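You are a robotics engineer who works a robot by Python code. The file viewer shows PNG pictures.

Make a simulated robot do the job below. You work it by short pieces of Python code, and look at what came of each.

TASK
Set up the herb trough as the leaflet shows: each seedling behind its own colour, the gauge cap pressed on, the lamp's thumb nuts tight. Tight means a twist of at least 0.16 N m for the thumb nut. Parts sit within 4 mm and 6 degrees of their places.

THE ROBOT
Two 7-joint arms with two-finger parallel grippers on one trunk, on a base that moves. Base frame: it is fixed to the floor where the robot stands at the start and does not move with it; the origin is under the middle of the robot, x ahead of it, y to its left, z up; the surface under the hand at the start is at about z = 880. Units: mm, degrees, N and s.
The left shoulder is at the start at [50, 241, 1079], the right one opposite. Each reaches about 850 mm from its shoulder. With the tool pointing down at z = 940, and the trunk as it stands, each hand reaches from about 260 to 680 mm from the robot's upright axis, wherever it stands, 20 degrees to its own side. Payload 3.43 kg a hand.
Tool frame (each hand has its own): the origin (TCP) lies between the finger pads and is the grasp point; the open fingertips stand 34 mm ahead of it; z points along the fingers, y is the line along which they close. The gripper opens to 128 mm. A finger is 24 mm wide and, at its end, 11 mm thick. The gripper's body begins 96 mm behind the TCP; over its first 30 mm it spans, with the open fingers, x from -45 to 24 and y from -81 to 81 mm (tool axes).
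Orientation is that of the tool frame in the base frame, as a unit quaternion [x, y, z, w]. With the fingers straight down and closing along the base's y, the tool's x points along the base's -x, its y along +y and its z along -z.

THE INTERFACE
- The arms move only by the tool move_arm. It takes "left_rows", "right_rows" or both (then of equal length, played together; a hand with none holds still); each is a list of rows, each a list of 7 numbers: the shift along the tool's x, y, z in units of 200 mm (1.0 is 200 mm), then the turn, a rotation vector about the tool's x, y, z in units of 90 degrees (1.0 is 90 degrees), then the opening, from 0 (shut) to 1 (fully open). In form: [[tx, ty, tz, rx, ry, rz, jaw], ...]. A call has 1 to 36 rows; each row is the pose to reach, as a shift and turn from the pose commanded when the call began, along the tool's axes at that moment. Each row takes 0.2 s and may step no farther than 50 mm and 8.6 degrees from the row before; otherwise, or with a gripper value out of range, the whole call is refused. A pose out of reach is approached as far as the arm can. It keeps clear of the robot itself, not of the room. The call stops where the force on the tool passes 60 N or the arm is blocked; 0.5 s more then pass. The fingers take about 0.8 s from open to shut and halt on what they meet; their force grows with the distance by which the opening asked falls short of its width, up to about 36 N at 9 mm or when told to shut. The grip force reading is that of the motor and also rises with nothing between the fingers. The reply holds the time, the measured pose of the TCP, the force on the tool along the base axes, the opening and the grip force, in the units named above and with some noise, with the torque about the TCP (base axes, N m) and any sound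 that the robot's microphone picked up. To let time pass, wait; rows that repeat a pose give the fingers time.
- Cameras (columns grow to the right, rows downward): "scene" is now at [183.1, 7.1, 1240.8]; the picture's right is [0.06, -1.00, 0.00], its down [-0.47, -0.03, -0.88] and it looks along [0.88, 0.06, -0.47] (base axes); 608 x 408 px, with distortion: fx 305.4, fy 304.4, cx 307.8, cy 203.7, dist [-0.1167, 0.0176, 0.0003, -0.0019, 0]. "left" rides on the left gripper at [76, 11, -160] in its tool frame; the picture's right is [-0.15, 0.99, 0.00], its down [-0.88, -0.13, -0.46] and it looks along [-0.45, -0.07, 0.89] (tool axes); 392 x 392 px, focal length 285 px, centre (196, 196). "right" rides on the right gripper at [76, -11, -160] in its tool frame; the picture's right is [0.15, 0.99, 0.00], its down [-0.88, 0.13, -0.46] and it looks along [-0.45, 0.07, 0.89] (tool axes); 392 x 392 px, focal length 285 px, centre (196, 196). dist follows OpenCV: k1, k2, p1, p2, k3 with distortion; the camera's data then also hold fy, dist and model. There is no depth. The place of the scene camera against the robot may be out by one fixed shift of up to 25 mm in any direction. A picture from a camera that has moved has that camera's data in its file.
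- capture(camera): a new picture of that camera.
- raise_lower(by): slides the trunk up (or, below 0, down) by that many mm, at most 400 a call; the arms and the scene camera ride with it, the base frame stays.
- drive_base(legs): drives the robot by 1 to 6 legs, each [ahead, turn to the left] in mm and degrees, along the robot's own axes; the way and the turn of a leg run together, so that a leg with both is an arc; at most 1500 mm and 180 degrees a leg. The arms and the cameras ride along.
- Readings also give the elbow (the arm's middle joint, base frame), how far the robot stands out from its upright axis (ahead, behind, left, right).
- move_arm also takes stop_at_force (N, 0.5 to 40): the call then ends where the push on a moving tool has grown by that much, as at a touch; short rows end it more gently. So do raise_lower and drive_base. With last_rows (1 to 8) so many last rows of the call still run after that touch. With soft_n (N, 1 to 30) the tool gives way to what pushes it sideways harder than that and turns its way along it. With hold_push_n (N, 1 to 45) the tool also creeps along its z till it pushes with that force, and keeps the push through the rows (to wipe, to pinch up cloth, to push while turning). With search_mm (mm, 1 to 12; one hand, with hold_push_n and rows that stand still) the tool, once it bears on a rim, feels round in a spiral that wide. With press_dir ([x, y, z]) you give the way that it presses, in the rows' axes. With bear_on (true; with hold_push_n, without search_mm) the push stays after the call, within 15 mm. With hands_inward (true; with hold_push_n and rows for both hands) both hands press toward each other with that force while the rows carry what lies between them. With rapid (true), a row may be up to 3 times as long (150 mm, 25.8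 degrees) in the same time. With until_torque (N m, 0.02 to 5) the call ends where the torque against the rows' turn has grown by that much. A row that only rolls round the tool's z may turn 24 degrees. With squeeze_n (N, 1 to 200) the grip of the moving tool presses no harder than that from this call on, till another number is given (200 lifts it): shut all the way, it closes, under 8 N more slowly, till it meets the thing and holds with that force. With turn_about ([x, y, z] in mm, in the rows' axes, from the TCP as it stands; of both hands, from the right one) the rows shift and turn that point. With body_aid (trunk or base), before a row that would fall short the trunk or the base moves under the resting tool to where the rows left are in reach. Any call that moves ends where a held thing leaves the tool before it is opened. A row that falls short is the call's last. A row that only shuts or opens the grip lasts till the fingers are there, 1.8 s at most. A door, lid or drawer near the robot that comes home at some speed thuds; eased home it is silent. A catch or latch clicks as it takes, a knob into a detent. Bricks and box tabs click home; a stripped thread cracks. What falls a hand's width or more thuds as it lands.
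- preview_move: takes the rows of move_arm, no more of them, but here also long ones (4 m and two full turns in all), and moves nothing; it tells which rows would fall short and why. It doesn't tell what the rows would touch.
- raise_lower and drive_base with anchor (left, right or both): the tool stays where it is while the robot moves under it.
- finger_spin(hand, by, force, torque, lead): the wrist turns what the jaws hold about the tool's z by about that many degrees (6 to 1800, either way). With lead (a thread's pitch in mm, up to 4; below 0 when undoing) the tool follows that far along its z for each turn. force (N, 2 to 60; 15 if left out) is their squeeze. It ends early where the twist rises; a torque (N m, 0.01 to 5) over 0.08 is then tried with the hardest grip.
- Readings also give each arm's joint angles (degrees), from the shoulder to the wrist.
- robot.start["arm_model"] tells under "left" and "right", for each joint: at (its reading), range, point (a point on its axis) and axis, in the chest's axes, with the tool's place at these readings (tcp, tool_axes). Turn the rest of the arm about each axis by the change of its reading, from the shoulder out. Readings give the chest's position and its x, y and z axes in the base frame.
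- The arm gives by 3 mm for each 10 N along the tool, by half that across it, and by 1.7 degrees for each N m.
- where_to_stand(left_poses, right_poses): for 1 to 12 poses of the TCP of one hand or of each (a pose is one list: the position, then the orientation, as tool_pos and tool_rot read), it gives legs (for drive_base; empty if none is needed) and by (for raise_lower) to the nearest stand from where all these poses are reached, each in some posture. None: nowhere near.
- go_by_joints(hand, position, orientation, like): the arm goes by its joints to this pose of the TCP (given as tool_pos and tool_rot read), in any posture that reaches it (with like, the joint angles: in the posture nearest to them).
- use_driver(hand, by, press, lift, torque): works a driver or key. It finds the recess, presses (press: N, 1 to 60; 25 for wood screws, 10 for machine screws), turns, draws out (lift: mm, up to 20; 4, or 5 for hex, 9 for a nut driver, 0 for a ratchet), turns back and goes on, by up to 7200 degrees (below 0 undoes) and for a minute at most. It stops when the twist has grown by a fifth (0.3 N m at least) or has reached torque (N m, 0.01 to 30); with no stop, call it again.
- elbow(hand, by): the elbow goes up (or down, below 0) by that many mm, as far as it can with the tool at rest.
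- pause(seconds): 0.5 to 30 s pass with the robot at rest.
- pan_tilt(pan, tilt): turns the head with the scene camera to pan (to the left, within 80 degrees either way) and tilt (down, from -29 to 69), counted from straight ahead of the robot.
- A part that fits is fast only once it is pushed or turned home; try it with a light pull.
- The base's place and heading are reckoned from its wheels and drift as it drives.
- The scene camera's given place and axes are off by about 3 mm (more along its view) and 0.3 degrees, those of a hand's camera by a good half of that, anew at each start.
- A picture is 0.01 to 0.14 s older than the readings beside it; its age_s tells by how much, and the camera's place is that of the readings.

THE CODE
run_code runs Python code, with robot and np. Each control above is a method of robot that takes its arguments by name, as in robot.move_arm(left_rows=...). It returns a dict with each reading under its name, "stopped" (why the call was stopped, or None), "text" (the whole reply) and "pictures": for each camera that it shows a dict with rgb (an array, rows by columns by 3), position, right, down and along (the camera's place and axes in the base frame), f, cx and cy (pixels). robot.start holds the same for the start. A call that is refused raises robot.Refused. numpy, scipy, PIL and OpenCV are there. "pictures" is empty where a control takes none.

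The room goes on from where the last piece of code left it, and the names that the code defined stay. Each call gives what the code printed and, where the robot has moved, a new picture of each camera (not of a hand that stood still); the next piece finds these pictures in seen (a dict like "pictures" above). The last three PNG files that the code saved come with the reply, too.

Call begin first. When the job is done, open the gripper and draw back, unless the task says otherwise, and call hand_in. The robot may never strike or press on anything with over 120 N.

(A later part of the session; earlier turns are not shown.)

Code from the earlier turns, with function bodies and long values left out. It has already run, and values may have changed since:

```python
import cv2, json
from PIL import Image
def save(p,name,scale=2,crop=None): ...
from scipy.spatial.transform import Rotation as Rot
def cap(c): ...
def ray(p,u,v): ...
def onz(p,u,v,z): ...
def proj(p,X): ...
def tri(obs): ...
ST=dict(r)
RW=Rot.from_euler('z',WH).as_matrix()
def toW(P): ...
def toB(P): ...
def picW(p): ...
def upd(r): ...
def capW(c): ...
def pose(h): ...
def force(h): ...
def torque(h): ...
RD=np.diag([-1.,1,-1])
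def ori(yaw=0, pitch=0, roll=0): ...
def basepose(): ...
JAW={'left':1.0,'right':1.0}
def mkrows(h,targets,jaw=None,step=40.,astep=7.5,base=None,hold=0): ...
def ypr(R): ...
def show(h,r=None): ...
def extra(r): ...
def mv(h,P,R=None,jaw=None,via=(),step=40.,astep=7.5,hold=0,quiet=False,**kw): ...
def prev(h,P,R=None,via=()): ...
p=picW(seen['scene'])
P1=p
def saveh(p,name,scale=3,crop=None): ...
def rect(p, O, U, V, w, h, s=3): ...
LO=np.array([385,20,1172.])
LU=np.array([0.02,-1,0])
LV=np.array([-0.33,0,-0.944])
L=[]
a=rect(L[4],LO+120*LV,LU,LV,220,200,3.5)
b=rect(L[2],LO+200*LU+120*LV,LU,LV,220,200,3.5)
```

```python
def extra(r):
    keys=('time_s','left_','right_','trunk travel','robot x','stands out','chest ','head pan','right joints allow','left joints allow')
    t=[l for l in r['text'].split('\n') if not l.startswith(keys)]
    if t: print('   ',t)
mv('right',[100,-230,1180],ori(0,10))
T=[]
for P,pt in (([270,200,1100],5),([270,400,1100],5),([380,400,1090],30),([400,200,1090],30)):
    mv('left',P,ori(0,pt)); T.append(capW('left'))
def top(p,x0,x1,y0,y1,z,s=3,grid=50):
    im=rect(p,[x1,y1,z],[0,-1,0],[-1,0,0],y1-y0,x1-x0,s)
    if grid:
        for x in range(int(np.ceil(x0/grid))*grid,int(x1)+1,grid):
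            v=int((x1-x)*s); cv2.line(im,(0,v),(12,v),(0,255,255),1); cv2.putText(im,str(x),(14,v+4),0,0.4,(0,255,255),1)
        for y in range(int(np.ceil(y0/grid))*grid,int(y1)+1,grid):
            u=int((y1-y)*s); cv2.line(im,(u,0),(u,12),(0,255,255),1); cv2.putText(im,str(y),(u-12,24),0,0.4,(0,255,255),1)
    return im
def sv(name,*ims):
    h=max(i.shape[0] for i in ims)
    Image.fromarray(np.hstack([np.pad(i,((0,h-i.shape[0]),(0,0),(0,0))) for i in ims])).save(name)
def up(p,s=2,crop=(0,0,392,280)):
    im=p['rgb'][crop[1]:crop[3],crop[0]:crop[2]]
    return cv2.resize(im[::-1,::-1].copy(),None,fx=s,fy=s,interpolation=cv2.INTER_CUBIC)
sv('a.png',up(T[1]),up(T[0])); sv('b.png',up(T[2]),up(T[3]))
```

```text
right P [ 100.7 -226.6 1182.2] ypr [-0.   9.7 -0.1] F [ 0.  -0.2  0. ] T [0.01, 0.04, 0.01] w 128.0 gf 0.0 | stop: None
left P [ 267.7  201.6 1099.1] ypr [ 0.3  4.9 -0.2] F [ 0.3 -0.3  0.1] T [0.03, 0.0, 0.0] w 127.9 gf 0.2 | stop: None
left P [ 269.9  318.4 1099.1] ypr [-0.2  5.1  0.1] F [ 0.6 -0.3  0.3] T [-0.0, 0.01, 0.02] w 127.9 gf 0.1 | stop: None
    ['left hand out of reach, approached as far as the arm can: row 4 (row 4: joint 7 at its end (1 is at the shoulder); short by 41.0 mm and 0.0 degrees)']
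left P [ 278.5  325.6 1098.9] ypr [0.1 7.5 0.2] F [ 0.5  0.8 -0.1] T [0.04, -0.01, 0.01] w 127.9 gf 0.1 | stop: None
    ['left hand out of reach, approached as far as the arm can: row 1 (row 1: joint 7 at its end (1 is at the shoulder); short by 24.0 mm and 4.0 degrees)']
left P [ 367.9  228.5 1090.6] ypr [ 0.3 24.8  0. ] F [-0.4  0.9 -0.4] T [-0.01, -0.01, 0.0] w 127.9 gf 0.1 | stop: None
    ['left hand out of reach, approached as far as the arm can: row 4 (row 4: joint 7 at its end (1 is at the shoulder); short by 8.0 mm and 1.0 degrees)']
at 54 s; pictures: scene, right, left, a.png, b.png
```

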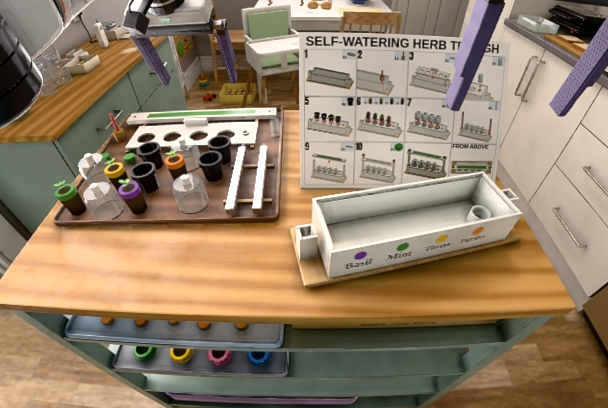

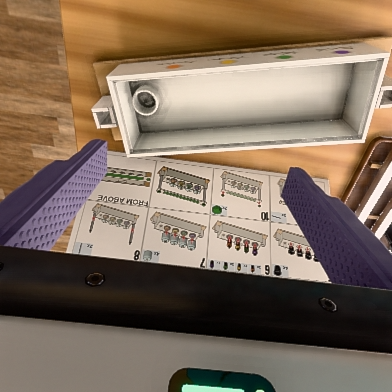

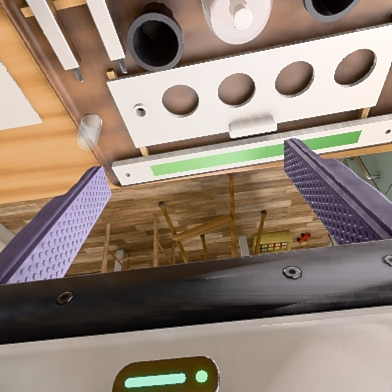

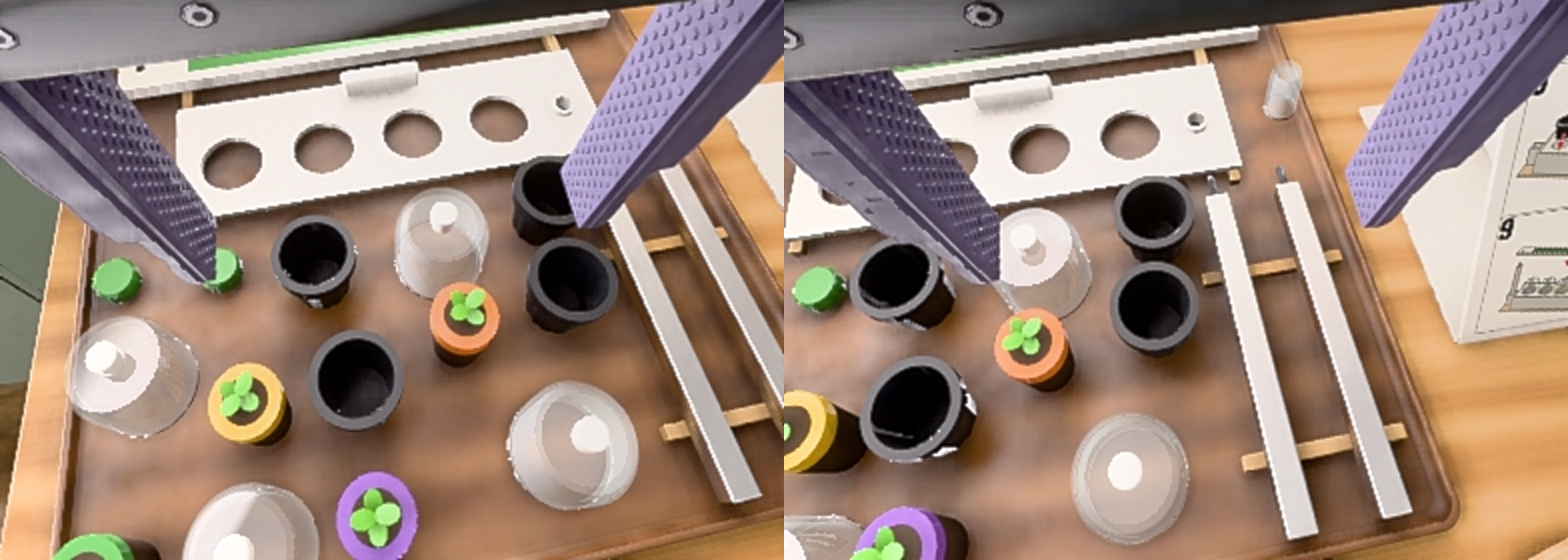

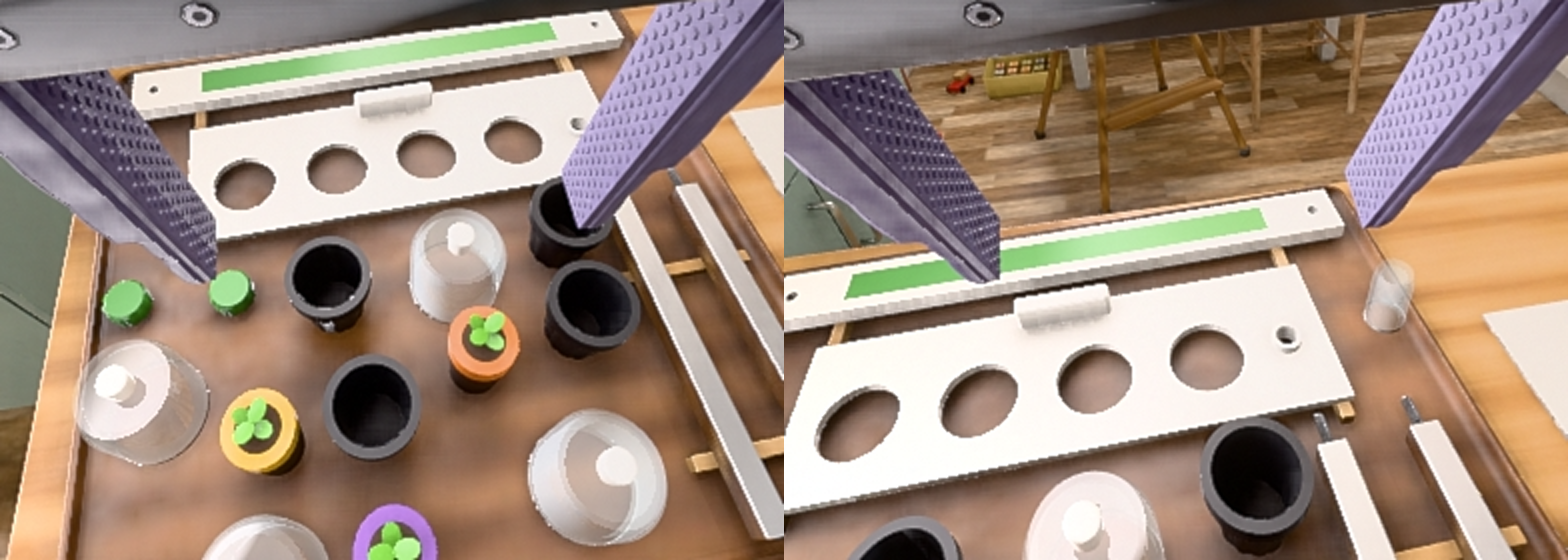

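```python
from scipy.optimize import least_squares
AM=robot.start['arm_model']
def rodr(a,t):
    K=np.array([[0,-a[2],a[1]],[a[2],0,-a[0]],[-a[1],a[0],0]]); return np.eye(3)+np.sin(t)*K+(1-np.cos(t))*K@K
ARM={h:dict(at=np.array(AM[h]['at']),pt=np.array(AM[h]['point']),ax=np.array(AM[h]['axis'])/np.linalg.norm(AM[h]['axis'],axis=1)[:,None],rg=np.array(AM[h]['range']),tcp=np.array(AM[h]['tcp']),R=np.array(AM[h]['tool_axes']).T) for h in('left','right')}
def fkc(h,q,full=False):
    A=ARM[h];R=np.eye(3);t=np.zeros(3);pts=[];axs=[]
    for i in range(7):
        pts.append(R@A['pt'][i]+t); axs.append(R@A['ax'][i])
        Ri=rodr(A['ax'][i],np.radians(q[i]-A['at'][i]))
        t=t+R@(A['pt'][i]-Ri@A['pt'][i]); R=R@Ri
    if full: return R@A['tcp']+t,R@A['R'],np.array(pts),np.array(axs)
    return R@A['tcp']+t,R@A['R']
def chest():
    return toW(ST['chest position']), RW.T@np.array(ST['chest axes']).T
def chest_at(x,y,hd,z): return np.array([x,y,z]),Rot.from_euler('z',hd,degrees=True).as_matrix()
def fk(h,q,C=None):
    c,Rc=C or chest(); P,R=fkc(h,q); return c+Rc@P,Rc@R
for h in('left','right'):
    P,R=fk(h,ST[h+'_joint angles']); print(h,ST[h+'_joint angles'],P,pose(h)[0],ypr(R),ypr(pose(h)[1]))
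mv('right',[-20,-150,1150],ori(0,-15))
a=capW('right')
upd(robot.pan_tilt(pan=0,tilt=69)); b=capW('scene')
upd(robot.pan_tilt(pan=50,tilt=35)); c=capW('scene')
sv('a.png',up(a),b['rgb']); sv('b.png',c['rgb'])
```

```text
left [100.3, 5.5, -91.6, 14.0, -90.6, 75.4, -171.2] [ 366.2  228.7 1092.4] [ 367.9  228.5 1090.6] [ 0.2 24.7 -0. ] [ 0.3 24.8  0. ]
right [127.1, 43.6, -101.5, 93.5, -70.1, 96.8, -130.7] [  99.6 -228.4 1183. ] [ 101.2 -226.9 1181.4] [-0.1  9.6 -0.3] [ 0.   9.6 -0.2]
right P [ -19.7 -151.1 1151.3] ypr [ -0.7 -15.2  -0.3] F [-0.3  0.2 -0.4] T [-0.0, 0.01, 0.01] w 128.0 gf 0.1 | stop: None
at 58 s; pictures: scene, right, a.png, b.png
```

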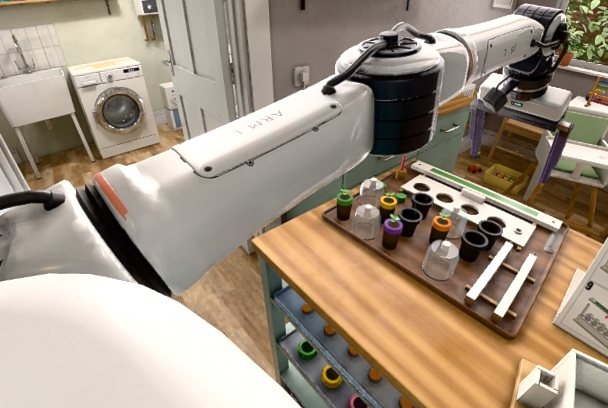

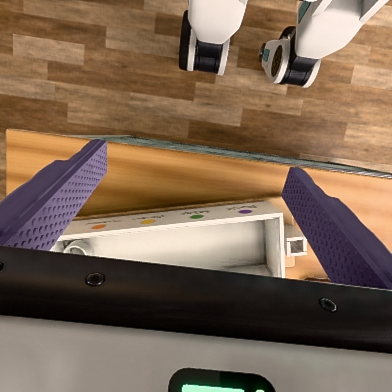

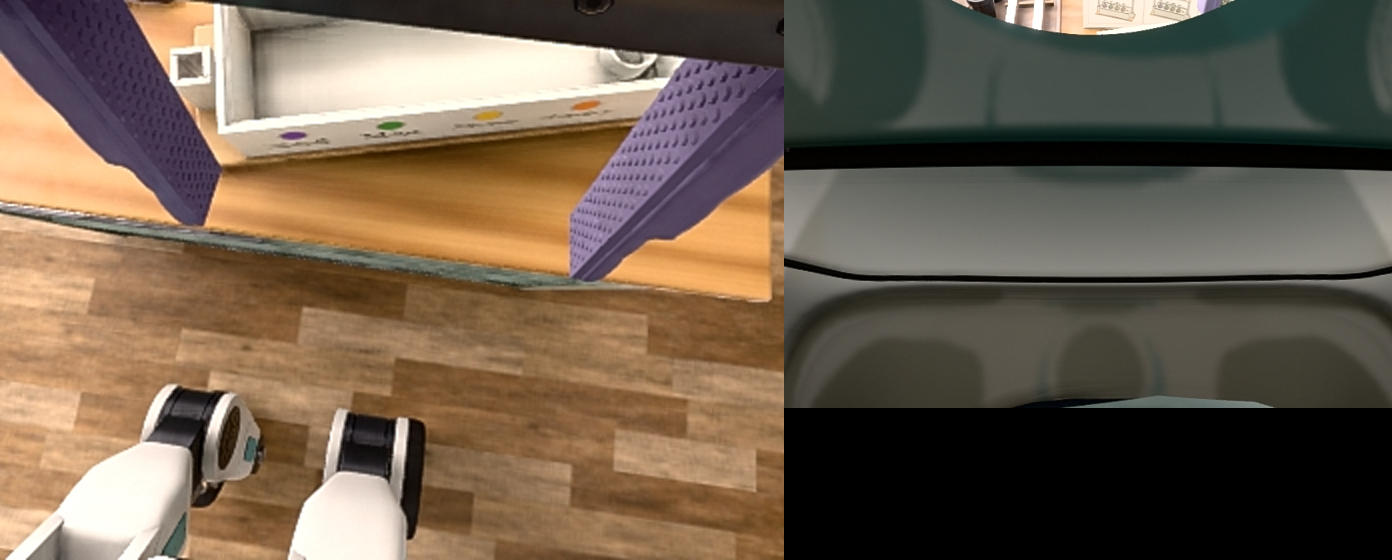

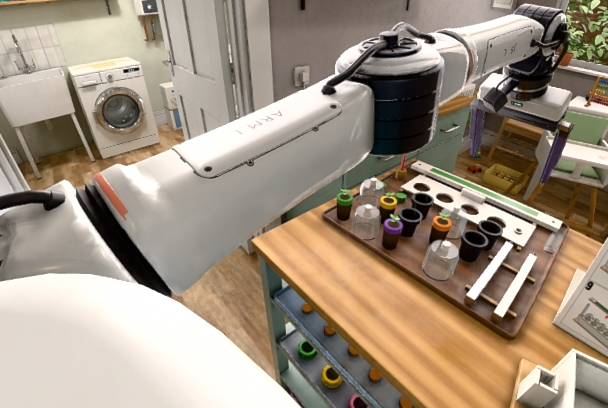

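```python
upd(robot.pan_tilt(pan=0,tilt=45))
prev('right',[-20,-200,1130],ori(0,-45))
mv('right',[-20,-200,1130],ori(0,-45))
a=capW('right')
prev('right',[-20,-300,1130],ori(-45,-50))
print(ST['right_joint angles'],ST['stands out'])
sv('a.png',up(a,2.5))
```

```text
every row is in reach
right P [ -20.5 -202.1 1131.6] ypr [  0.7 -45.3   0.6] F [0.2 0.4 0.3] T [-0.02, -0.02, 0.0] w 128.0 gf 0.0 | stop: None
every row is in reach
[120.8, 31.3, -120.4, 81.5, -30.7, 115.3, -133.9] [775.0, 280.0, 308.0, 461.0]
at 61 s; pictures: scene, right, a.png
```

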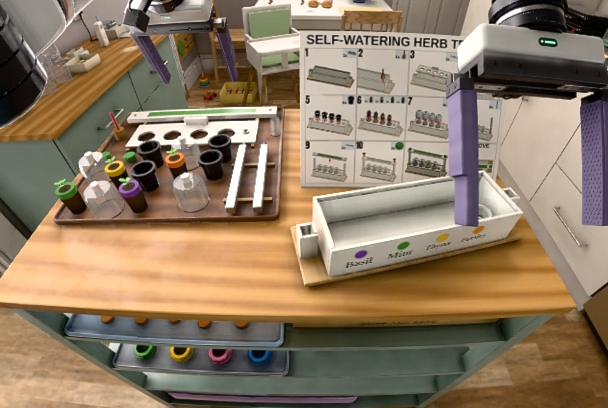

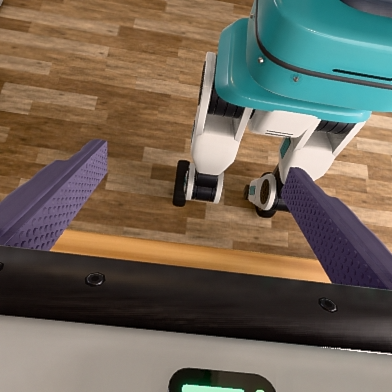

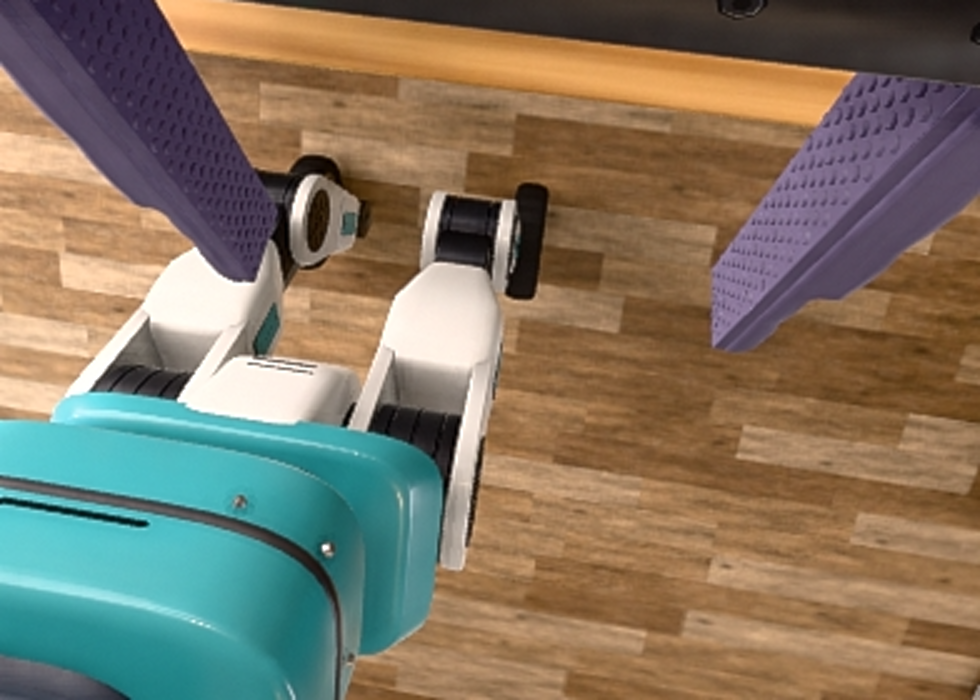

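```python
A1=a
prev('right',[-120,-380,1060],ori(-55,-55))
mv('right',[-120,-380,1060],ori(-55,-55),via=[([-50,-300,1130],ori(-30,-50))])
A2=capW('right')
sv('a.png',cv2.resize(A1['rgb'][:280],None,fx=2,fy=2,interpolation=cv2.INTER_CUBIC),cv2.resize(A2['rgb'][:280],None,fx=2,fy=2,interpolation=cv2.INTER_CUBIC))
```

```text
every row is in reach
right P [-120.4 -379.4 1057.8] ypr [-54.9 -54.4   0.7] F [ 0.1  0.6 -0.3] T [-0.04, -0.01, 0.02] w 128.0 gf 0.1 | stop: None
at 63 s; pictures: scene, right, a.png
```

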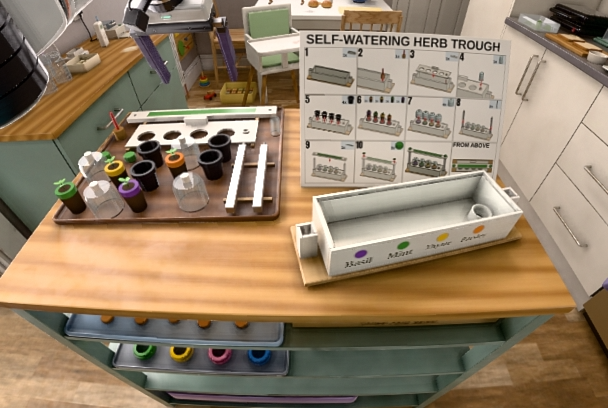

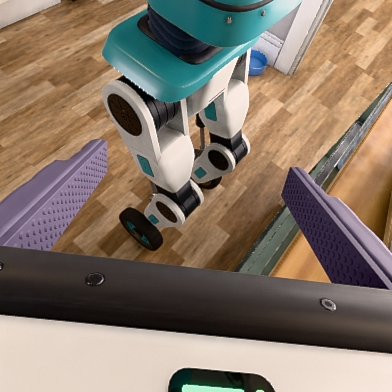

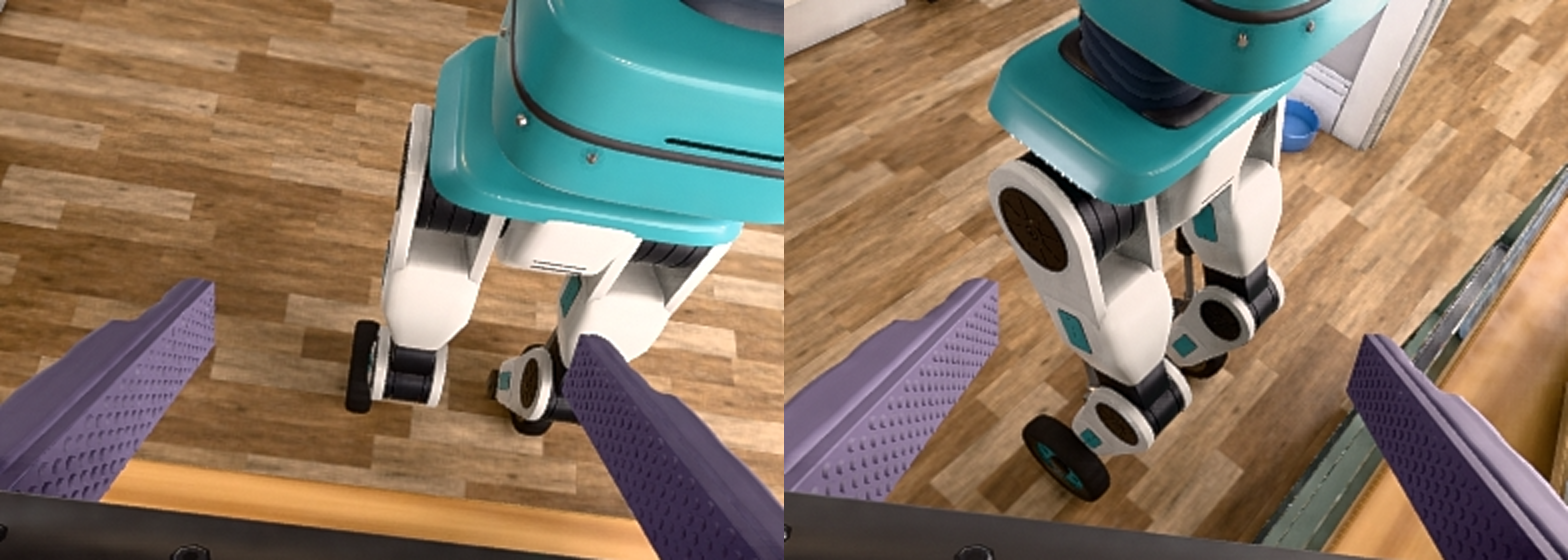

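```python
bx,by,bh=basepose();print(bx,by,bh,chest()[0])
for n,u1,u2 in [('screw1',(521,121),(1243-784,39)),('screw2',(592,157),(1311-784,26)),('hipcorner',(447,205),(1127-784,202)),('Lknee hub',(532,383),(1221-784,322)),('Rknee front',(437,403),(1150-784,447)),('wheelfront',(358,411),(1100-784,497))]:
    X,e=tri([(A1,u1[0]/2,u1[1]/2),(A2,u2[0]/2,u2[1]/2)]); print(n,X-[bx,by,0],e)
for p,uvs in ((A1,[(300,480),(700,520)]),(A2,[(1470-784,540),(1565-784,290)])):
    for u,v in uvs: print(onz(p,u/2,v/2,880))
print(onz(A2,(1270-784)/2,540/2,0),onz(A2,(1560-784)/2,175/2,0))
mv('right',[0,-280,1180],ori(0,0),via=[([-70,-330,1130],ori(-30,-40))])
```

```text
-383.4993745529511 -1.4831444620638172 0.20000000000000284 [-380.7    0.8 1197. ]
screw1 [ 121.9 -125.3  999. ] [0.4, 0.4]
screw2 [143.1 -76.6 999.8] [1.1, 1.1]
hipcorner [  52.7 -141.8  814.9] [3.8, 3.8]
Lknee hub [ 87.9  82.8 425.2] [4.1, 4.1]
Rknee front [ 62.4 -36.5  98.4] [30.0, 30.0]
wheelfront [  70.6 -192.    55.4] [4.7, 4.7]
[ -23.6 -242.2  880. ]
[-31.2  62.8 880. ]
[  42.8 -248.3  880. ]
[ 15.8  -2.9 880. ]
[19.6 -9.7  0. ] [  74.1 1675.4    0. ]
right P [   1.1 -279.  1181.1] ypr [ 0.4 -0.1 -0.1] F [ 0.  -0.1  0.3] T [-0.04, 0.01, 0.01] w 128.0 gf 0.1 | stop: None
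at 65 s; pictures: scene, right
```

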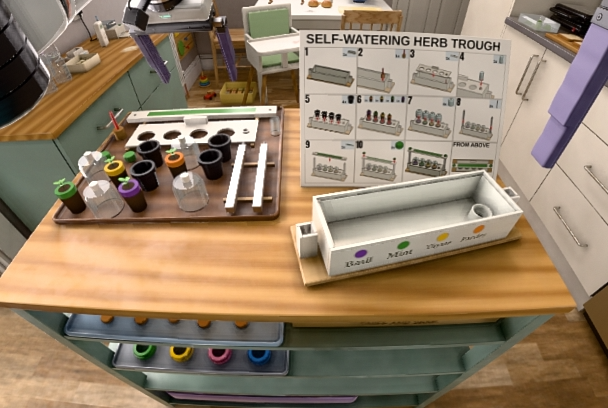

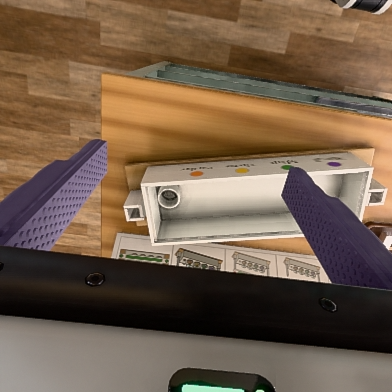

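```python
def U(p,Ux,Vy,s=2,crop=(0,0,392,280)):
    return (p,crop[2]-(Ux%((crop[2]-crop[0])*s)+0.5)/s-0.5,crop[3]-(Vy+0.5)/s-0.5)
pts={
'cupA':[U(T[1],356,380),U(T[0],912,409),U(T[2],372,404)],
'cupB':[U(T[1],313,258),U(T[0],896,280),U(T[2],328,278)],
'cupC':[U(T[1],573,280),U(T[0],1154,303),U(T[2],593,304)],
'cupD':[U(T[0],1153,211),U(T[3],1258,468)],
'orange':[U(T[1],465,316),U(T[0],1029,343),U(T[2],484,341)],
'domeknob1':[U(T[1],443,214),U(T[0],1022,237),U(T[2],462,234),U(T[3],1081,520)],
'domeknob2':[U(T[1],593,434),U(T[0],1125,470),U(T[2],617,467)],
'nut2':[U(T[0],818,285),U(T[2],231,289)],
'hole4':[U(T[1],499,118),U(T[0],1130,136),U(T[2],512,139),U(T[3],1206,357)],
'hole1':[U(T[1],232,164),U(T[2],245,184),U(T[3],857,423)],
'nipple':[U(T[1],564,103),U(T[0],1197,119),U(T[3],1288,337)],
'lamphole_R':[U(T[2],594,23),U(T[3],1311,210)],
'lamphole_L':[U(T[2],153,89),U(T[3],792,296)],
'handleTopR':[U(T[1],417,64),U(T[0],1050,76),U(T[2],431,83),U(T[3],1108,285)],
'handleTopL':[U(T[1],340,74),U(T[0],970,86),U(T[2],354,93),U(T[3],1014,300)],
'cap base':[U(T[0],1279,106),U(T[3],1384,316)],
'stud1':[U(T[0],1211,177),U(T[3],1318,416)],
'stud2':[U(T[0],1278,170),U(T[3],1406,398)],
}
for n,o in pts.items(): print(n,*tri(o))
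print('nut1',onz(*U(T[2],127,299),903),'domeL',onz(*U(T[2],113,381),960),'yellow',onz(*U(T[2],260,428),940),'purple',onz(*U(T[1],376,515),940))
print('postend',onz(*U(T[0],1304,537),910),onz(*U(T[0],1396,516),910))
print('float',tri([(P1,119,137),(c,403,176)]), 'green',onz(P1,62,191,940),'dome',onz(P1,95,186,960))
R1=picW(seen['right'])
for n,uv,z in [('sockR',(133,214),950),('sockL',(376,198),950),('ring',(169,198),915),('FR',(140,184),970),('FL',(374,167),970),('BR',(152,245),970)]: print(n,onz(R1,*uv,z))
```

```text
cupA [247.5 342.9 936.4] [1.4, 0.3, 1.1]
cupB [321.2 360.  934.5] [1.4, 0.5, 0.9]
cupC [283.7 212.3 935.6] [1.5, 2.0, 0.7]
cupD [344.6 205.  936.9] [1.2, 1.2]
orange [268.8 280.3 946.9] [1.0, 1.1, 0.2]
domeknob1 [327.  281.  957.4] [1.6, 0.5, 0.6, 1.3]
domeknob2 [201.7 235.1 955.1] [1.4, 1.2, 0.9]
nut2 [339.6 424.9 901.5] [0.7, 0.7]
hole4 [428.2 214.3 900.7] [0.9, 0.4, 0.7, 0.6]
hole1 [417.6 415.9 903.2] [1.2, 0.4, 1.1]
nipple [429.6 163.5 907.9] [0.7, 0.9, 0.5]
lamphole_R [531.9 116.6 910.1] [0.2, 0.2]
lamphole_L [519.  488.4 907.5] [0.4, 0.4]
handleTopR [477.6 269.1 919.9] [1.9, 0.9, 0.3, 1.2]
handleTopL [476.6 329.2 920.1] [1.7, 0.9, 0.4, 0.8]
cap base [445.   94.5 892.1] [0.2, 0.2]
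stud1 [380.7 161.3 905. ] [0.3, 0.3]
stud2 [380.9 112.3 905.6] [1.5, 1.5]
nut1 [341.5 490.4 903. ] domeL [272.8 466.7 960. ] yellow [244.9 399.5 940. ] purple [183.9 340.6 940. ]
postend [164.2 152.5 910. ] [166.3 103.9 910. ]
float (array([391.5, 451.8, 951.9]), [1.3, 1.3]) green [212.3 500.4 940. ] dome [204.  409.9 960. ]
sockR [ 168.6 -354.2  950. ]
sockL [ 82.5  15.6 950. ]
ring [ 149.9 -301.6  915. ]
FR [ 104.5 -343.7  970. ]
FL [ 28.9 -24.1 970. ]
BR [ 209.3 -317.8  970. ]
at 65 s; pictures: none, as the robot has not moved
```

```python
def ik(h,P,R,C=None,q0=None,iters=120,center=0.15):
    c,Rc=C or chest(); Pt=Rc.T@(np.array(P,float)-c); Rt=Rc.T@R
    rg=ARM[h]['rg']; q=np.array(q0 if q0 is not None else ST[h+'_joint angles'],float)
    mid=rg.mean(1);half=(rg[:,1]-rg[:,0])/2
    for it in range(iters):
        p,r,pts,axs=fkc(h,q,True)
        e=np.r_[(Pt-p)/300,Rot.from_matrix(Rt@r.T).as_rotvec()]
        J=np.vstack([np.cross(axs,p-pts).T/300,axs.T])
        Ji=J.T@np.linalg.inv(J@J.T+1e-4*np.eye(6))
        n=np.linalg.norm(e); e=e*min(1,0.3/(n+1e-9))
        g=-((q-mid)/half)**7*center*(it<iters-15)
        dq=Ji@e+(np.eye(7)-Ji@J)@g
        dq*=min(1,0.3/(np.abs(dq).max()+1e-9))
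        q=np.clip(q+np.degrees(dq),rg[:,0],rg[:,1])
    p,r,pts,axs=fkc(h,q,True)
    err=np.linalg.norm(Pt-p)+5*np.degrees(np.linalg.norm(Rot.from_matrix(Rt@r.T).as_rotvec()))
    return q,err,np.minimum(q-rg[:,0],rg[:,1]-q).min(),c+Rc@pts[3]
tasks=[('float',[410,480,930],ori(70)),('cap',[445,95,930],ori(90)),('deck',[477,299,930],ori(93)),('lamp',[525,302,925],ori(92)),('nut1',[341,490,925],ori(90)),
('green',[212,500,950],ori(90)),('purple',[184,340,950],ori(90)),('post',[290,108,925],ori(0,-30)),('gauge',[150,-301,1000],ori(13)),('gauge90',[150,-301,1000],ori(103)),('h1',[95,-60,1000],ori(103)),('h1hi',[95,-60,1100],ori(103)),
('deckpl',[170,-150,1000],ori(103)),('postR',[169,-354,1080],ori(-77,60)),('postL',[82,16,1080],ori(13,60)),('lamppl',[125,-170,1150],ori(103)),('nutL',[82,16,1170],ori(103)),('nutR',[169,-354,1170],ori(103))]
seeds=[[113.8,30.1,-80.8,74.9,-74.2,110,-40],[90,70,-90,60,-90,90,-60],[90,20,-90,100,-90,90,40]]
for st in [(-250,20,-45,1170),(-260,0,-35,1170)]:
    C=chest_at(*st); print(st,'shoulder',C[0]+C[1]@[50,241,0])
    for n,P,R in tasks:
        b=min((ik('left',P,R,C,s,60) for s in seeds),key=lambda t:(t[1]>1)*t[1]-t[2]*0.01)
        print(f'{n:8s} err {b[1]:5.1f} margin {b[2]:5.1f}',b[0].round(0),'elbow',b[3].round(0))
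```

```text
(-250, 20, -45, 1170) shoulder [ -44.2  155.1 1170. ]
float    err   0.0 margin  30.2 [  76.  108.  -86.   56.  -81.   85. -118.] elbow [ 116.  421. 1190.]
cap      err   0.0 margin  26.4 [ 93.  77. -94.  80. -89.  89. -42.] elbow [ 229.  304. 1173.]
deck     err   0.0 margin  25.9 [ 84.  91. -85.  63. -89.  89. -70.] elbow [ 184.  366. 1171.]
lamp     err   0.0 margin  26.9 [ 91.  79. -94.  39. -87.  88. -82.] elbow [ 225.  311. 1170.]
nut1     err   0.0 margin  24.6 [ 75. 122. -90.  74. -79.  80. -94.] elbow [  47.  450. 1208.]
green    err   0.0 margin   0.3 [ 81. 147. -89.  98. -83.  85. -94.] elbow [ -85.  461. 1209.]
purple   err   7.3 margin   0.0 [ 82. 147. -86. 130. -85.  86. -63.] elbow [ -87.  461. 1207.]
post     err   0.0 margin  13.3 [  84.   83.  -91.   91.  -67.  102. -126.] elbow [ 211.  332. 1164.]
gauge    err   0.0 margin  27.5 [ 105.   16. -100.   78.  -75.   87.  -62.] elbow [ 211.   -7. 1244.]
gauge90  err   0.0 margin  28.4 [ 106.   16. -101.   78.  -74.   87.   28.] elbow [ 209.   -7. 1248.]
h1       err   0.0 margin   7.8 [110.  54. -95. 136. -74.  89.  49.] elbow [ 257.  193. 1235.]
h1hi     err   0.0 margin  16.4 [128.  52. -95. 128. -56.  96.  44.] elbow [ 236.  203. 1296.]
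deckpl   err   0.0 margin  27.6 [ 109.   44. -101.  111.  -76.   87.   34.] elbow [ 257.  138. 1245.]
postR    err   0.0 margin  27.1 [  99.   40.  -95.  117. -135.   50. -115.] elbow [ 261.  112. 1208.]
postL    err  51.4 margin   0.0 [ 147.    1. -106.  144.  -57.   98.    1.] elbow [  70.   26. 1428.]
lamppl   err   0.0 margin  19.7 [ 131.   33. -103.   99.  -54.   95.   32.] elbow [ 209.  116. 1347.]
nutL     err   0.0 margin   7.9 [142.  61. -91. 128. -41. 107.  43.] elbow [ 214.  266. 1303.]
nutR     err   0.0 margin   8.7 [ 119.   -7. -105.   29.  -60.  106.    4.] elbow [ 109.  -75. 1312.]
(-260, 0, -35, 1170) shoulder [ -80.8  168.7 1170. ]
float    err   0.0 margin  25.8 [  91.   89.  -92.   44.  -89.   89. -120.] elbow [ 118.  408. 1170.]
cap      err   0.0 margin  27.5 [ 93.  60. -97.  67. -87.  87. -48.] elbow [ 209.  281. 1178.]
deck     err   0.0 margin  26.5 [ 92.  72. -95.  48. -88.  88. -76.] elbow [ 179.  339. 1173.]
lamp     err   9.7 margin   0.0 [ 89.  48. -90.   2. -89.  89. -99.] elbow [ 226.  221. 1165.]
nut1     err   0.0 margin  30.5 [ 76. 105. -84.  67. -84.  84. -93.] elbow [  44.  453. 1188.]
green    err   0.0 margin  16.5 [ 78. 130. -85.  95. -83.  85. -91.] elbow [ -87.  477. 1211.]
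purple   err   0.0 margin  17.2 [ 77. 130. -81. 125. -84.  84. -59.] elbow [ -82.  476. 1214.]
post     err   0.0 margin  13.0 [  92.   67. -101.   80.  -65.  102. -131.] elbow [ 194.  315. 1172.]
gauge    err   0.0 margin  27.1 [104.   4. -99.  68. -74.  88. -70.] elbow [ 169.   -1. 1242.]
gauge90  err   0.0 margin  27.3 [ 105.    4. -100.   68.  -73.   87.   20.] elbow [ 168.   -1. 1245.]
h1       err   0.0 margin  14.4 [109.  46. -96. 130. -75.  87.  41.] elbow [ 218.  214. 1244.]
h1hi     err   0.0 margin  22.5 [128.  44. -98. 122. -57.  92.  34.] elbow [ 189.  225. 1314.]
deckpl   err   0.0 margin  29.0 [ 108.   33. -101.  103.  -75.   86.   26.] elbow [ 218.  146. 1252.]
postR    err   0.0 margin  33.0 [ 101.   31.  -97.  110. -131.   42. -119.] elbow [ 223.  128. 1220.]
postL    err  44.9 margin   0.0 [ 148.    2. -107.  144.  -67.   97.   -6.] elbow [  53.   62. 1429.]
lamppl   err   0.0 margin  21.0 [ 130.   24. -102.   92.  -54.   94.   24.] elbow [ 166.  126. 1353.]
nutL     err   0.0 margin  11.4 [141.  54. -94. 123. -44. 104.  31.] elbow [ 160.  294. 1321.]
nutR     err  25.2 margin   7.5 [117. -15. -96.  24. -66. 107.  -0.] elbow [  78.  -63. 1303.]
at 65 s; pictures: none, as the robot has not moved
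```

```python
mv('left',[150,250,1170],ori(30,0))
mv('left',[-30,390,1190],ori(80,0))
print(ST['left_joint angles'])
bx,by,bh=basepose(); print(bx,by,bh)
r=upd(robot.drive_base(legs=[[-258-bx,0],[0,-40]])); print(r['stopped'],basepose(),chest()[0]); extra(r)
upd(robot.pan_tilt(pan=30,tilt=45)); show('left'); show('right')
```

```text
left P [ 148.9  251.4 1171.8] ypr [30.   0.3  0. ] F [-0.2  0.6  0.5] T [-0.02, -0.01, -0.05] w 127.9 gf 0.0 | stop: None
left P [ -28.3  391.5 1190.1] ypr [80.  -0.4  0.2] F [0.7 0.4 0.1] T [-0.03, 0.02, 0.03] w 127.9 gf 0.1 | stop: None
[144.8, 70.7, -111.6, 102.9, -64.8, 115.6, -65.5]
-383.4993745529511 -1.4831444620638172 0.20000000000000284
stopped in leg 1: the robot was blocked (the scanner: something stands in the base's way); the commanded pose is now the measured one (np.float64(-303.6924857884343), np.float64(-0.8911092198413125), np.float64(0.20000000000000284)) [-300.9   -0.3 1196.2]
    ['stops so far: 1', "stopped in leg 1: the robot was blocked (the scanner: something stands in the base's way); the commanded pose is now the measured one"]
left P [  53.2  390.5 1189.7] ypr [79.9 -0.4  0.4] F [-0.2 -0.3 -1. ] T [0.02, 0.0, 0.01] w 127.9 gf 0.1 | stop: None
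right P [  79.9 -279.6 1180.6] ypr [ 0.3 -0.1  0.1] F [ 0.  -0.1 -1. ] T [0.0, 0.0, -0.01] w 128.0 gf 0.0 | stop: None
at 75 s; pictures: scene, right, left
```

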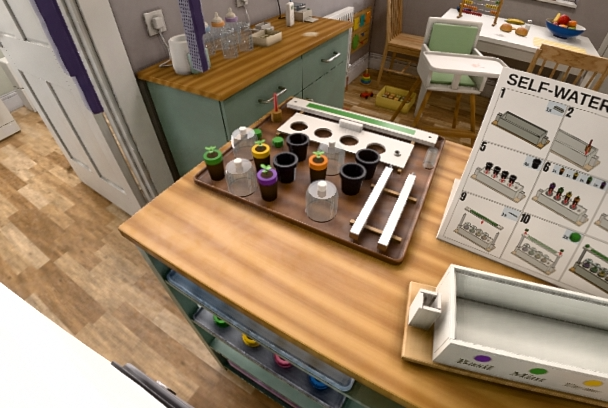

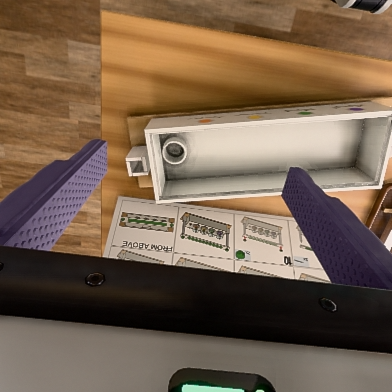

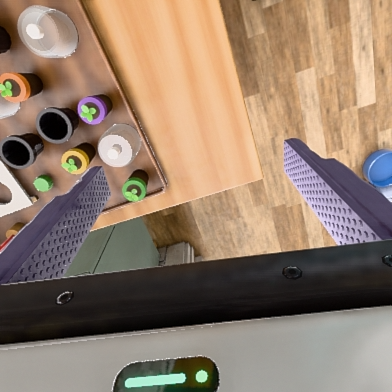

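```python
mv('left',[-70,430,1200],ori(90,0))
r=upd(robot.drive_base(legs=[[0,-52]])); print(r['stopped'],basepose(),chest()[0]); extra(r)
upd(robot.pan_tilt(pan=50,tilt=42)); show('left'); show('right'); print(ST['left_joint angles'])
```

```text
left P [  13.2  402.6 1192.5] ypr [83.1 -0.4  0.2] F [ 0.4 -0.6  1. ] T [-0.0, 0.01, 0.02] w 127.9 gf 0.0 | stop: None
    ['left hand out of reach, approached as far as the arm can: row 2 (row 2: joint 1, 6 at its end (1 is at the shoulder); short by 22.0 mm and 2.0 degrees)', 'stops so far: 1']
None (np.float64(-299.42111432362987), np.float64(-2.8924552193263353), np.float64(-52.0)) [-301.7   -1.4 1193.4]
    ['stops so far: 1']
left P [ 210.1   -1.9 1192.6] ypr [30.8 -0.2  0.4] F [1.  0.5 0.4] T [-0.02, 0.01, 0.0] w 127.9 gf 0.0 | stop: None
right P [-289.5 -473.6 1181. ] ypr [-51.9  -0.1   0. ] F [ 0.6 -0.1  0.4] T [-0.02, 0.02, 0.02] w 128.0 gf 0.1 | stop: None
[168.1, 73.6, -133.1, 108.2, -60.9, 115.7, -63.7]
at 87 s; pictures: scene, right, left
```

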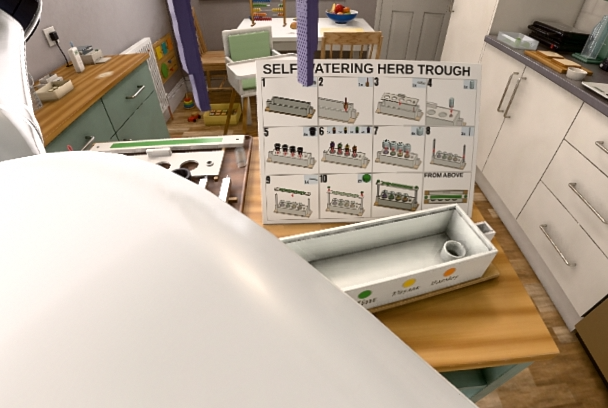

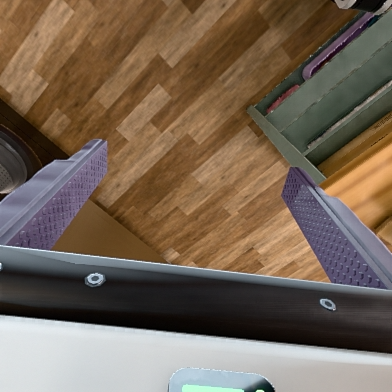

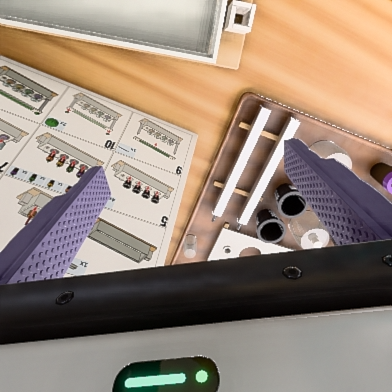

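```python
def extra(r):
    keys=('time_s','left_','right_','trunk travel','robot x','stands out','chest ','head pan','right joints allow','left joints allow','stops so far')
    t=[l for l in r['text'].split('\n') if not l.startswith(keys)]
    if t: print('   ',t)
def ok(h,P,R=None,via=()):
    rows=mkrows(h,list(via)+[(P,R)],None,45,8.4)
    t=robot.preview_move(**{h+'_rows':rows})['text']
    return ('every row is in reach' in t),t
def go(h,P,R=None,via=(),**kw):
    g,t=ok(h,P,R,via)
    if not g: raise RuntimeError('not in reach: '+t)
    r=mv(h,P,R,via=via,**kw)
    if r['stopped'] and not kw.get('stop_at_force'): raise RuntimeError(r['stopped'])
    return r
def settle(t=0.5): return upd(robot.pause(seconds=t))
go('left',[250,120,1150],ori(70,0))
CV=[]
for P,R in [([290,230,1060],ori(60,0)),([290,280,1060],ori(105,0)),([290,300,1060],ori(150,0)),([290,300,1060],ori(195,0)),([290,300,1060],ori(240,0)),([290,300,1060],ori(285,0))]:
    go('left',P,R); settle(); CV.append(capW('left')); print(ST['left_joint angles'],chest()[0])
sv('a.png',*[up(p,1.3) for p in CV[:3]]);sv('b.png',*[up(p,1.3) for p in CV[3:]])
```

```text
Traceback (most recent call last):
  File "code20", line 17, in <module>
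    go('left',[250,120,1150],ori(70,0))
    ~~^^^^^^^^^^^^^^^^^^^^^^^^^^^^^^^^^
  File "code20", line 12, in go
    if not g: raise RuntimeError('not in reach: '+t)
              ^^^^^^^^^^^^^^^^^^^^^^^^^^^^^^^^^^^^^^
RuntimeError: not in reach: left hand would fall short: row 1, 2, 3, 4, 5 (row 1: joint 1, 6 at its end (1 is at the shoulder); short by 27.0 mm and 8.0 degrees; another posture of the arm reaches the last pose; with body_aid the robot looks for a place from which the rows are in reach)
at 87 s; pictures: scene
```

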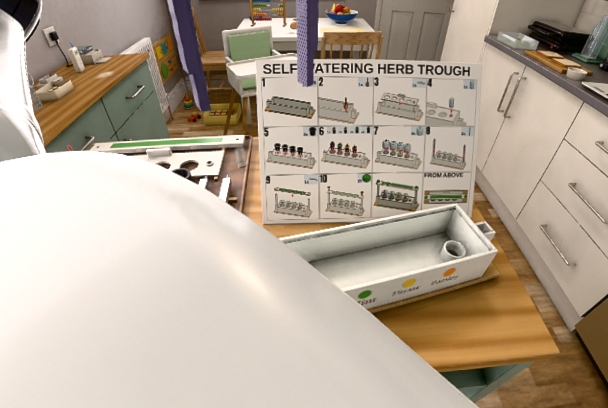

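```python
go('left',[200,10,1090],ori(31,0)); print(ST['left_joint angles'])
CV=[]
for P,R in [([290,230,1050],ori(60,0)),([290,280,1050],ori(105,0)),([290,300,1050],ori(150,0)),([290,300,1050],ori(195,0)),([290,300,1050],ori(240,0)),([290,300,1050],ori(285,0))]:
    go('left',P,R); settle(); CV.append(capW('left')); print(ST['left_joint angles'],chest()[0])
sv('a.png',*[up(p,1.3) for p in CV[:3]]);sv('b.png',*[up(p,1.3) for p in CV[3:]])
```

```text
left P [ 199.7    9.1 1090.2] ypr [30.9  0.2 -0. ] F [-0.1 -0.1  0.2] T [-0.01, -0.01, -0.03] w 127.9 gf 0.0 | stop: None
[157.1, 89.3, -129.4, 123.5, -73.4, 112.6, -59.9]
left P [ 289.3  230.5 1048.1] ypr [60.2 -0.3  0.3] F [-0.2 -0.5  0.3] T [0.02, -0.01, -0.02] w 127.9 gf 0.1 | stop: None
[57.3, 128.6, -62.0, 105.7, -70.5, 86.3, -86.5] [-299.6   -0.1 1194.1]
left P [ 289.6  280.2 1051.9] ypr [104.9   0.2  -0.2] F [ 0.2 -0.1 -0.2] T [0.03, 0.0, 0.03] w 127.9 gf 0.1 | stop: None
[54.1, 134.2, -65.8, 101.1, -66.9, 82.5, -52.3] [-300.9    0.1 1191.4]
left P [ 291.9  299.4 1049.7] ypr [150.    0.2  -0.1] F [-0.5  0.  -0.2] T [-0.01, -0.01, 0.0] w 127.9 gf 0.0 | stop: None
[48.5, 136.6, -67.6, 98.5, -62.2, 78.3, -13.0] [-301.1   -0.3 1192.2]
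left P [ 289.2  300.2 1050.4] ypr [-164.8   -0.2   -0.1] F [-0.1 -0.5  0. ] T [0.02, -0.01, 0.0] w 127.9 gf 0.2 | stop: None
[41.1, 139.4, -68.1, 99.3, -56.5, 72.5, 28.9] [-301.1   -0.3 1192.5]
left P [ 289.4  301.6 1048.5] ypr [-119.9    0.     0.4] F [-0.2 -1.3  0.3] T [0.02, 0.02, -0.02] w 127.9 gf 0.1 | stop: None
[32.7, 141.8, -69.3, 99.2, -48.6, 66.3, 68.8] [-300.7   -0.2 1192.9]
left P [ 289.5  298.7 1051.1] ypr [-74.8   0.3  -0. ] F [0.2 0.6 0. ] T [0.03, -0.01, -0.01] w 127.9 gf 0.1 | stop: None
[21.5, 145.0, -70.8, 98.9, -36.5, 60.2, 105.8] [-300.7   -0.2 1192.9]
at 103 s; pictures: scene, left, a.png, b.png
```

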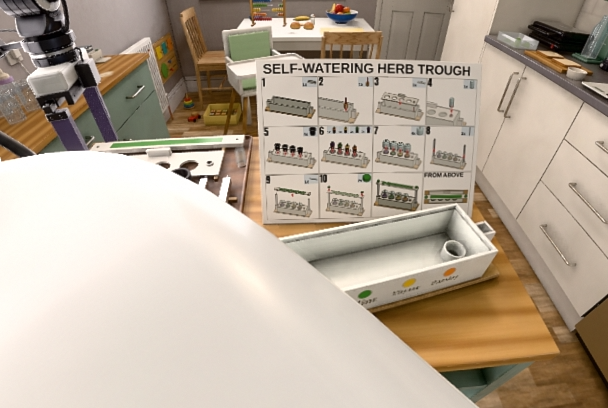

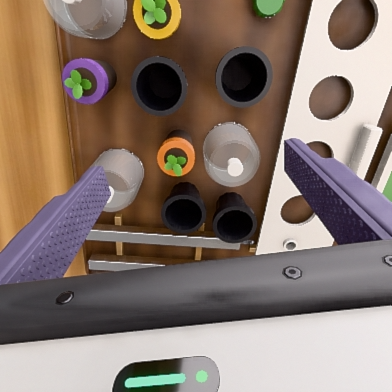

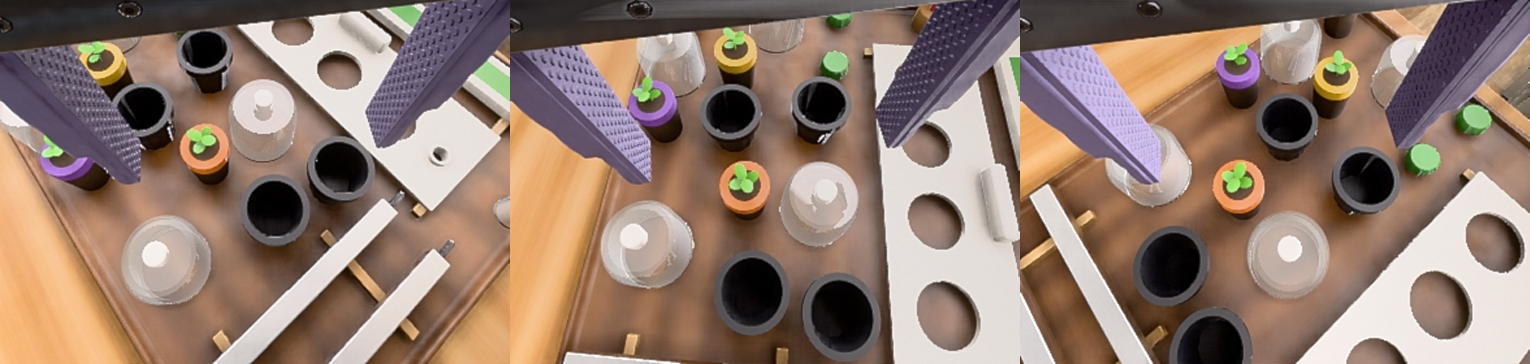

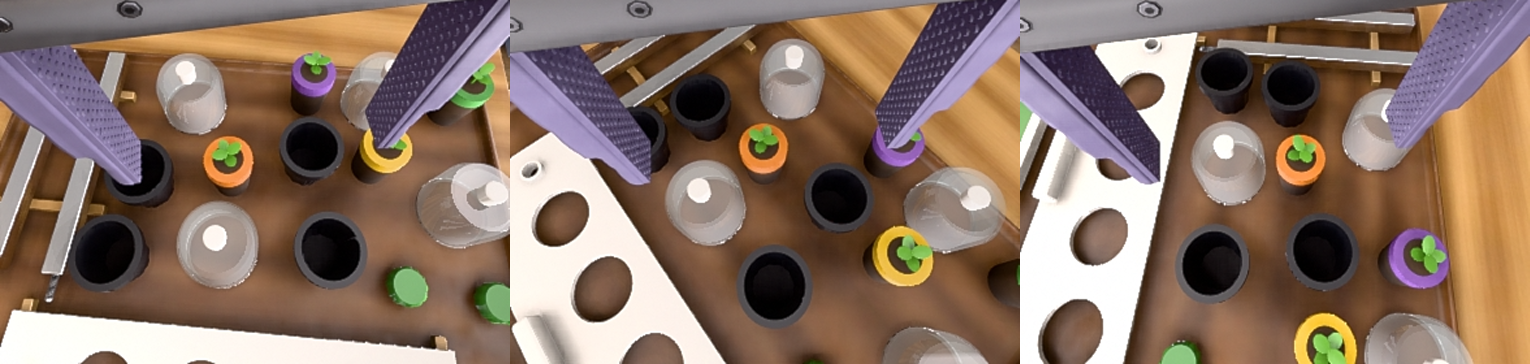

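```python
S=[]
for i in range(10):
    settle(0.5); S.append(capW('left'))
g0=cv2.cvtColor(S[0]['rgb'],cv2.COLOR_RGB2GRAY).astype(np.float32)[20:200,110:280]
for p in S:
    g=cv2.cvtColor(p['rgb'],cv2.COLOR_RGB2GRAY).astype(np.float32)[20:200,110:280]
    M=np.eye(2,3,dtype=np.float32); _,M=cv2.findTransformECC(g0,g,M,cv2.MOTION_TRANSLATION)
    P,R=p['tool']
    Rc=np.array([p['right'],p['down'],p['along']]).T
    print(P,ypr(R).round(2).tolist(),'shift',M[:,2].round(2).tolist(),'pred',(proj(p,[270,280,945])-proj(S[0],[270,280,945]))[0].round(2).tolist(),'cam in tool',(R.T@(p['position']-P)).round(2).tolist(),(R.T@p['along']).round(4).tolist())
print(toW(ST['left_elbow']))
```

```text
[ 289.8  299.  1051.3] [-74.95, 0.35, 0.09] shift [0.0, 0.0] pred [0.0, 0.0] cam in tool [76.91, 11.5, -160.16] [-0.4508, -0.0681, 0.8901]
[ 289.8  299.  1051.3] [-74.95, 0.35, 0.09] shift [0.09000000357627869, -0.029999999329447746] pred [0.05, -0.0] cam in tool [76.91, 11.5, -160.16] [-0.4508, -0.0683, 0.89]
[ 289.8  299.  1051.3] [-74.95, 0.35, 0.09] shift [0.07999999821186066, -0.009999999776482582] pred [0.05, 0.04] cam in tool [76.91, 11.5, -160.16] [-0.4507, -0.0683, 0.8901]
[ 289.8  299.  1051.3] [-74.95, 0.35, 0.09] shift [0.029999999329447746, 0.029999999329447746] pred [0.05, 0.04] cam in tool [76.91, 11.5, -160.16] [-0.4507, -0.0682, 0.8901]
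[ 289.8  299.  1051.3] [-74.95, 0.35, 0.09] shift [0.05000000074505806, 0.0] pred [0.05, 0.04] cam in tool [76.91, 11.5, -160.16] [-0.4507, -0.0682, 0.8901]
[ 289.8  299.  1051.3] [-74.95, 0.35, 0.09] shift [0.03999999910593033, 0.009999999776482582] pred [0.13, 0.04] cam in tool [76.93, 11.4, -160.16] [-0.4507, -0.0682, 0.8901]
[ 289.8  299.  1051.3] [-74.95, 0.35, 0.09] shift [0.05999999865889549, 0.009999999776482582] pred [0.03, 0.04] cam in tool [76.91, 11.5, -160.16] [-0.4507, -0.0682, 0.8901]
[ 289.8  299.  1051.3] [-74.95, 0.35, 0.09] shift [0.03999999910593033, -0.0] pred [0.05, 0.04] cam in tool [76.91, 11.5, -160.16] [-0.4507, -0.0682, 0.8901]
[ 289.8  299.  1051.3] [-74.95, 0.35, 0.09] shift [0.029999999329447746, 0.019999999552965164] pred [0.05, 0.04] cam in tool [76.91, 11.5, -160.16] [-0.4507, -0.0682, 0.8901]
[ 289.8  299.  1051.3] [-74.95, 0.35, 0.09] shift [0.05000000074505806, 0.009999999776482582] pred [0.03, 0.04] cam in tool [76.91, 11.5, -160.16] [-0.4507, -0.0682, 0.8901]
[  22.2  291.8 1422.5]
at 108 s; pictures: scene
```

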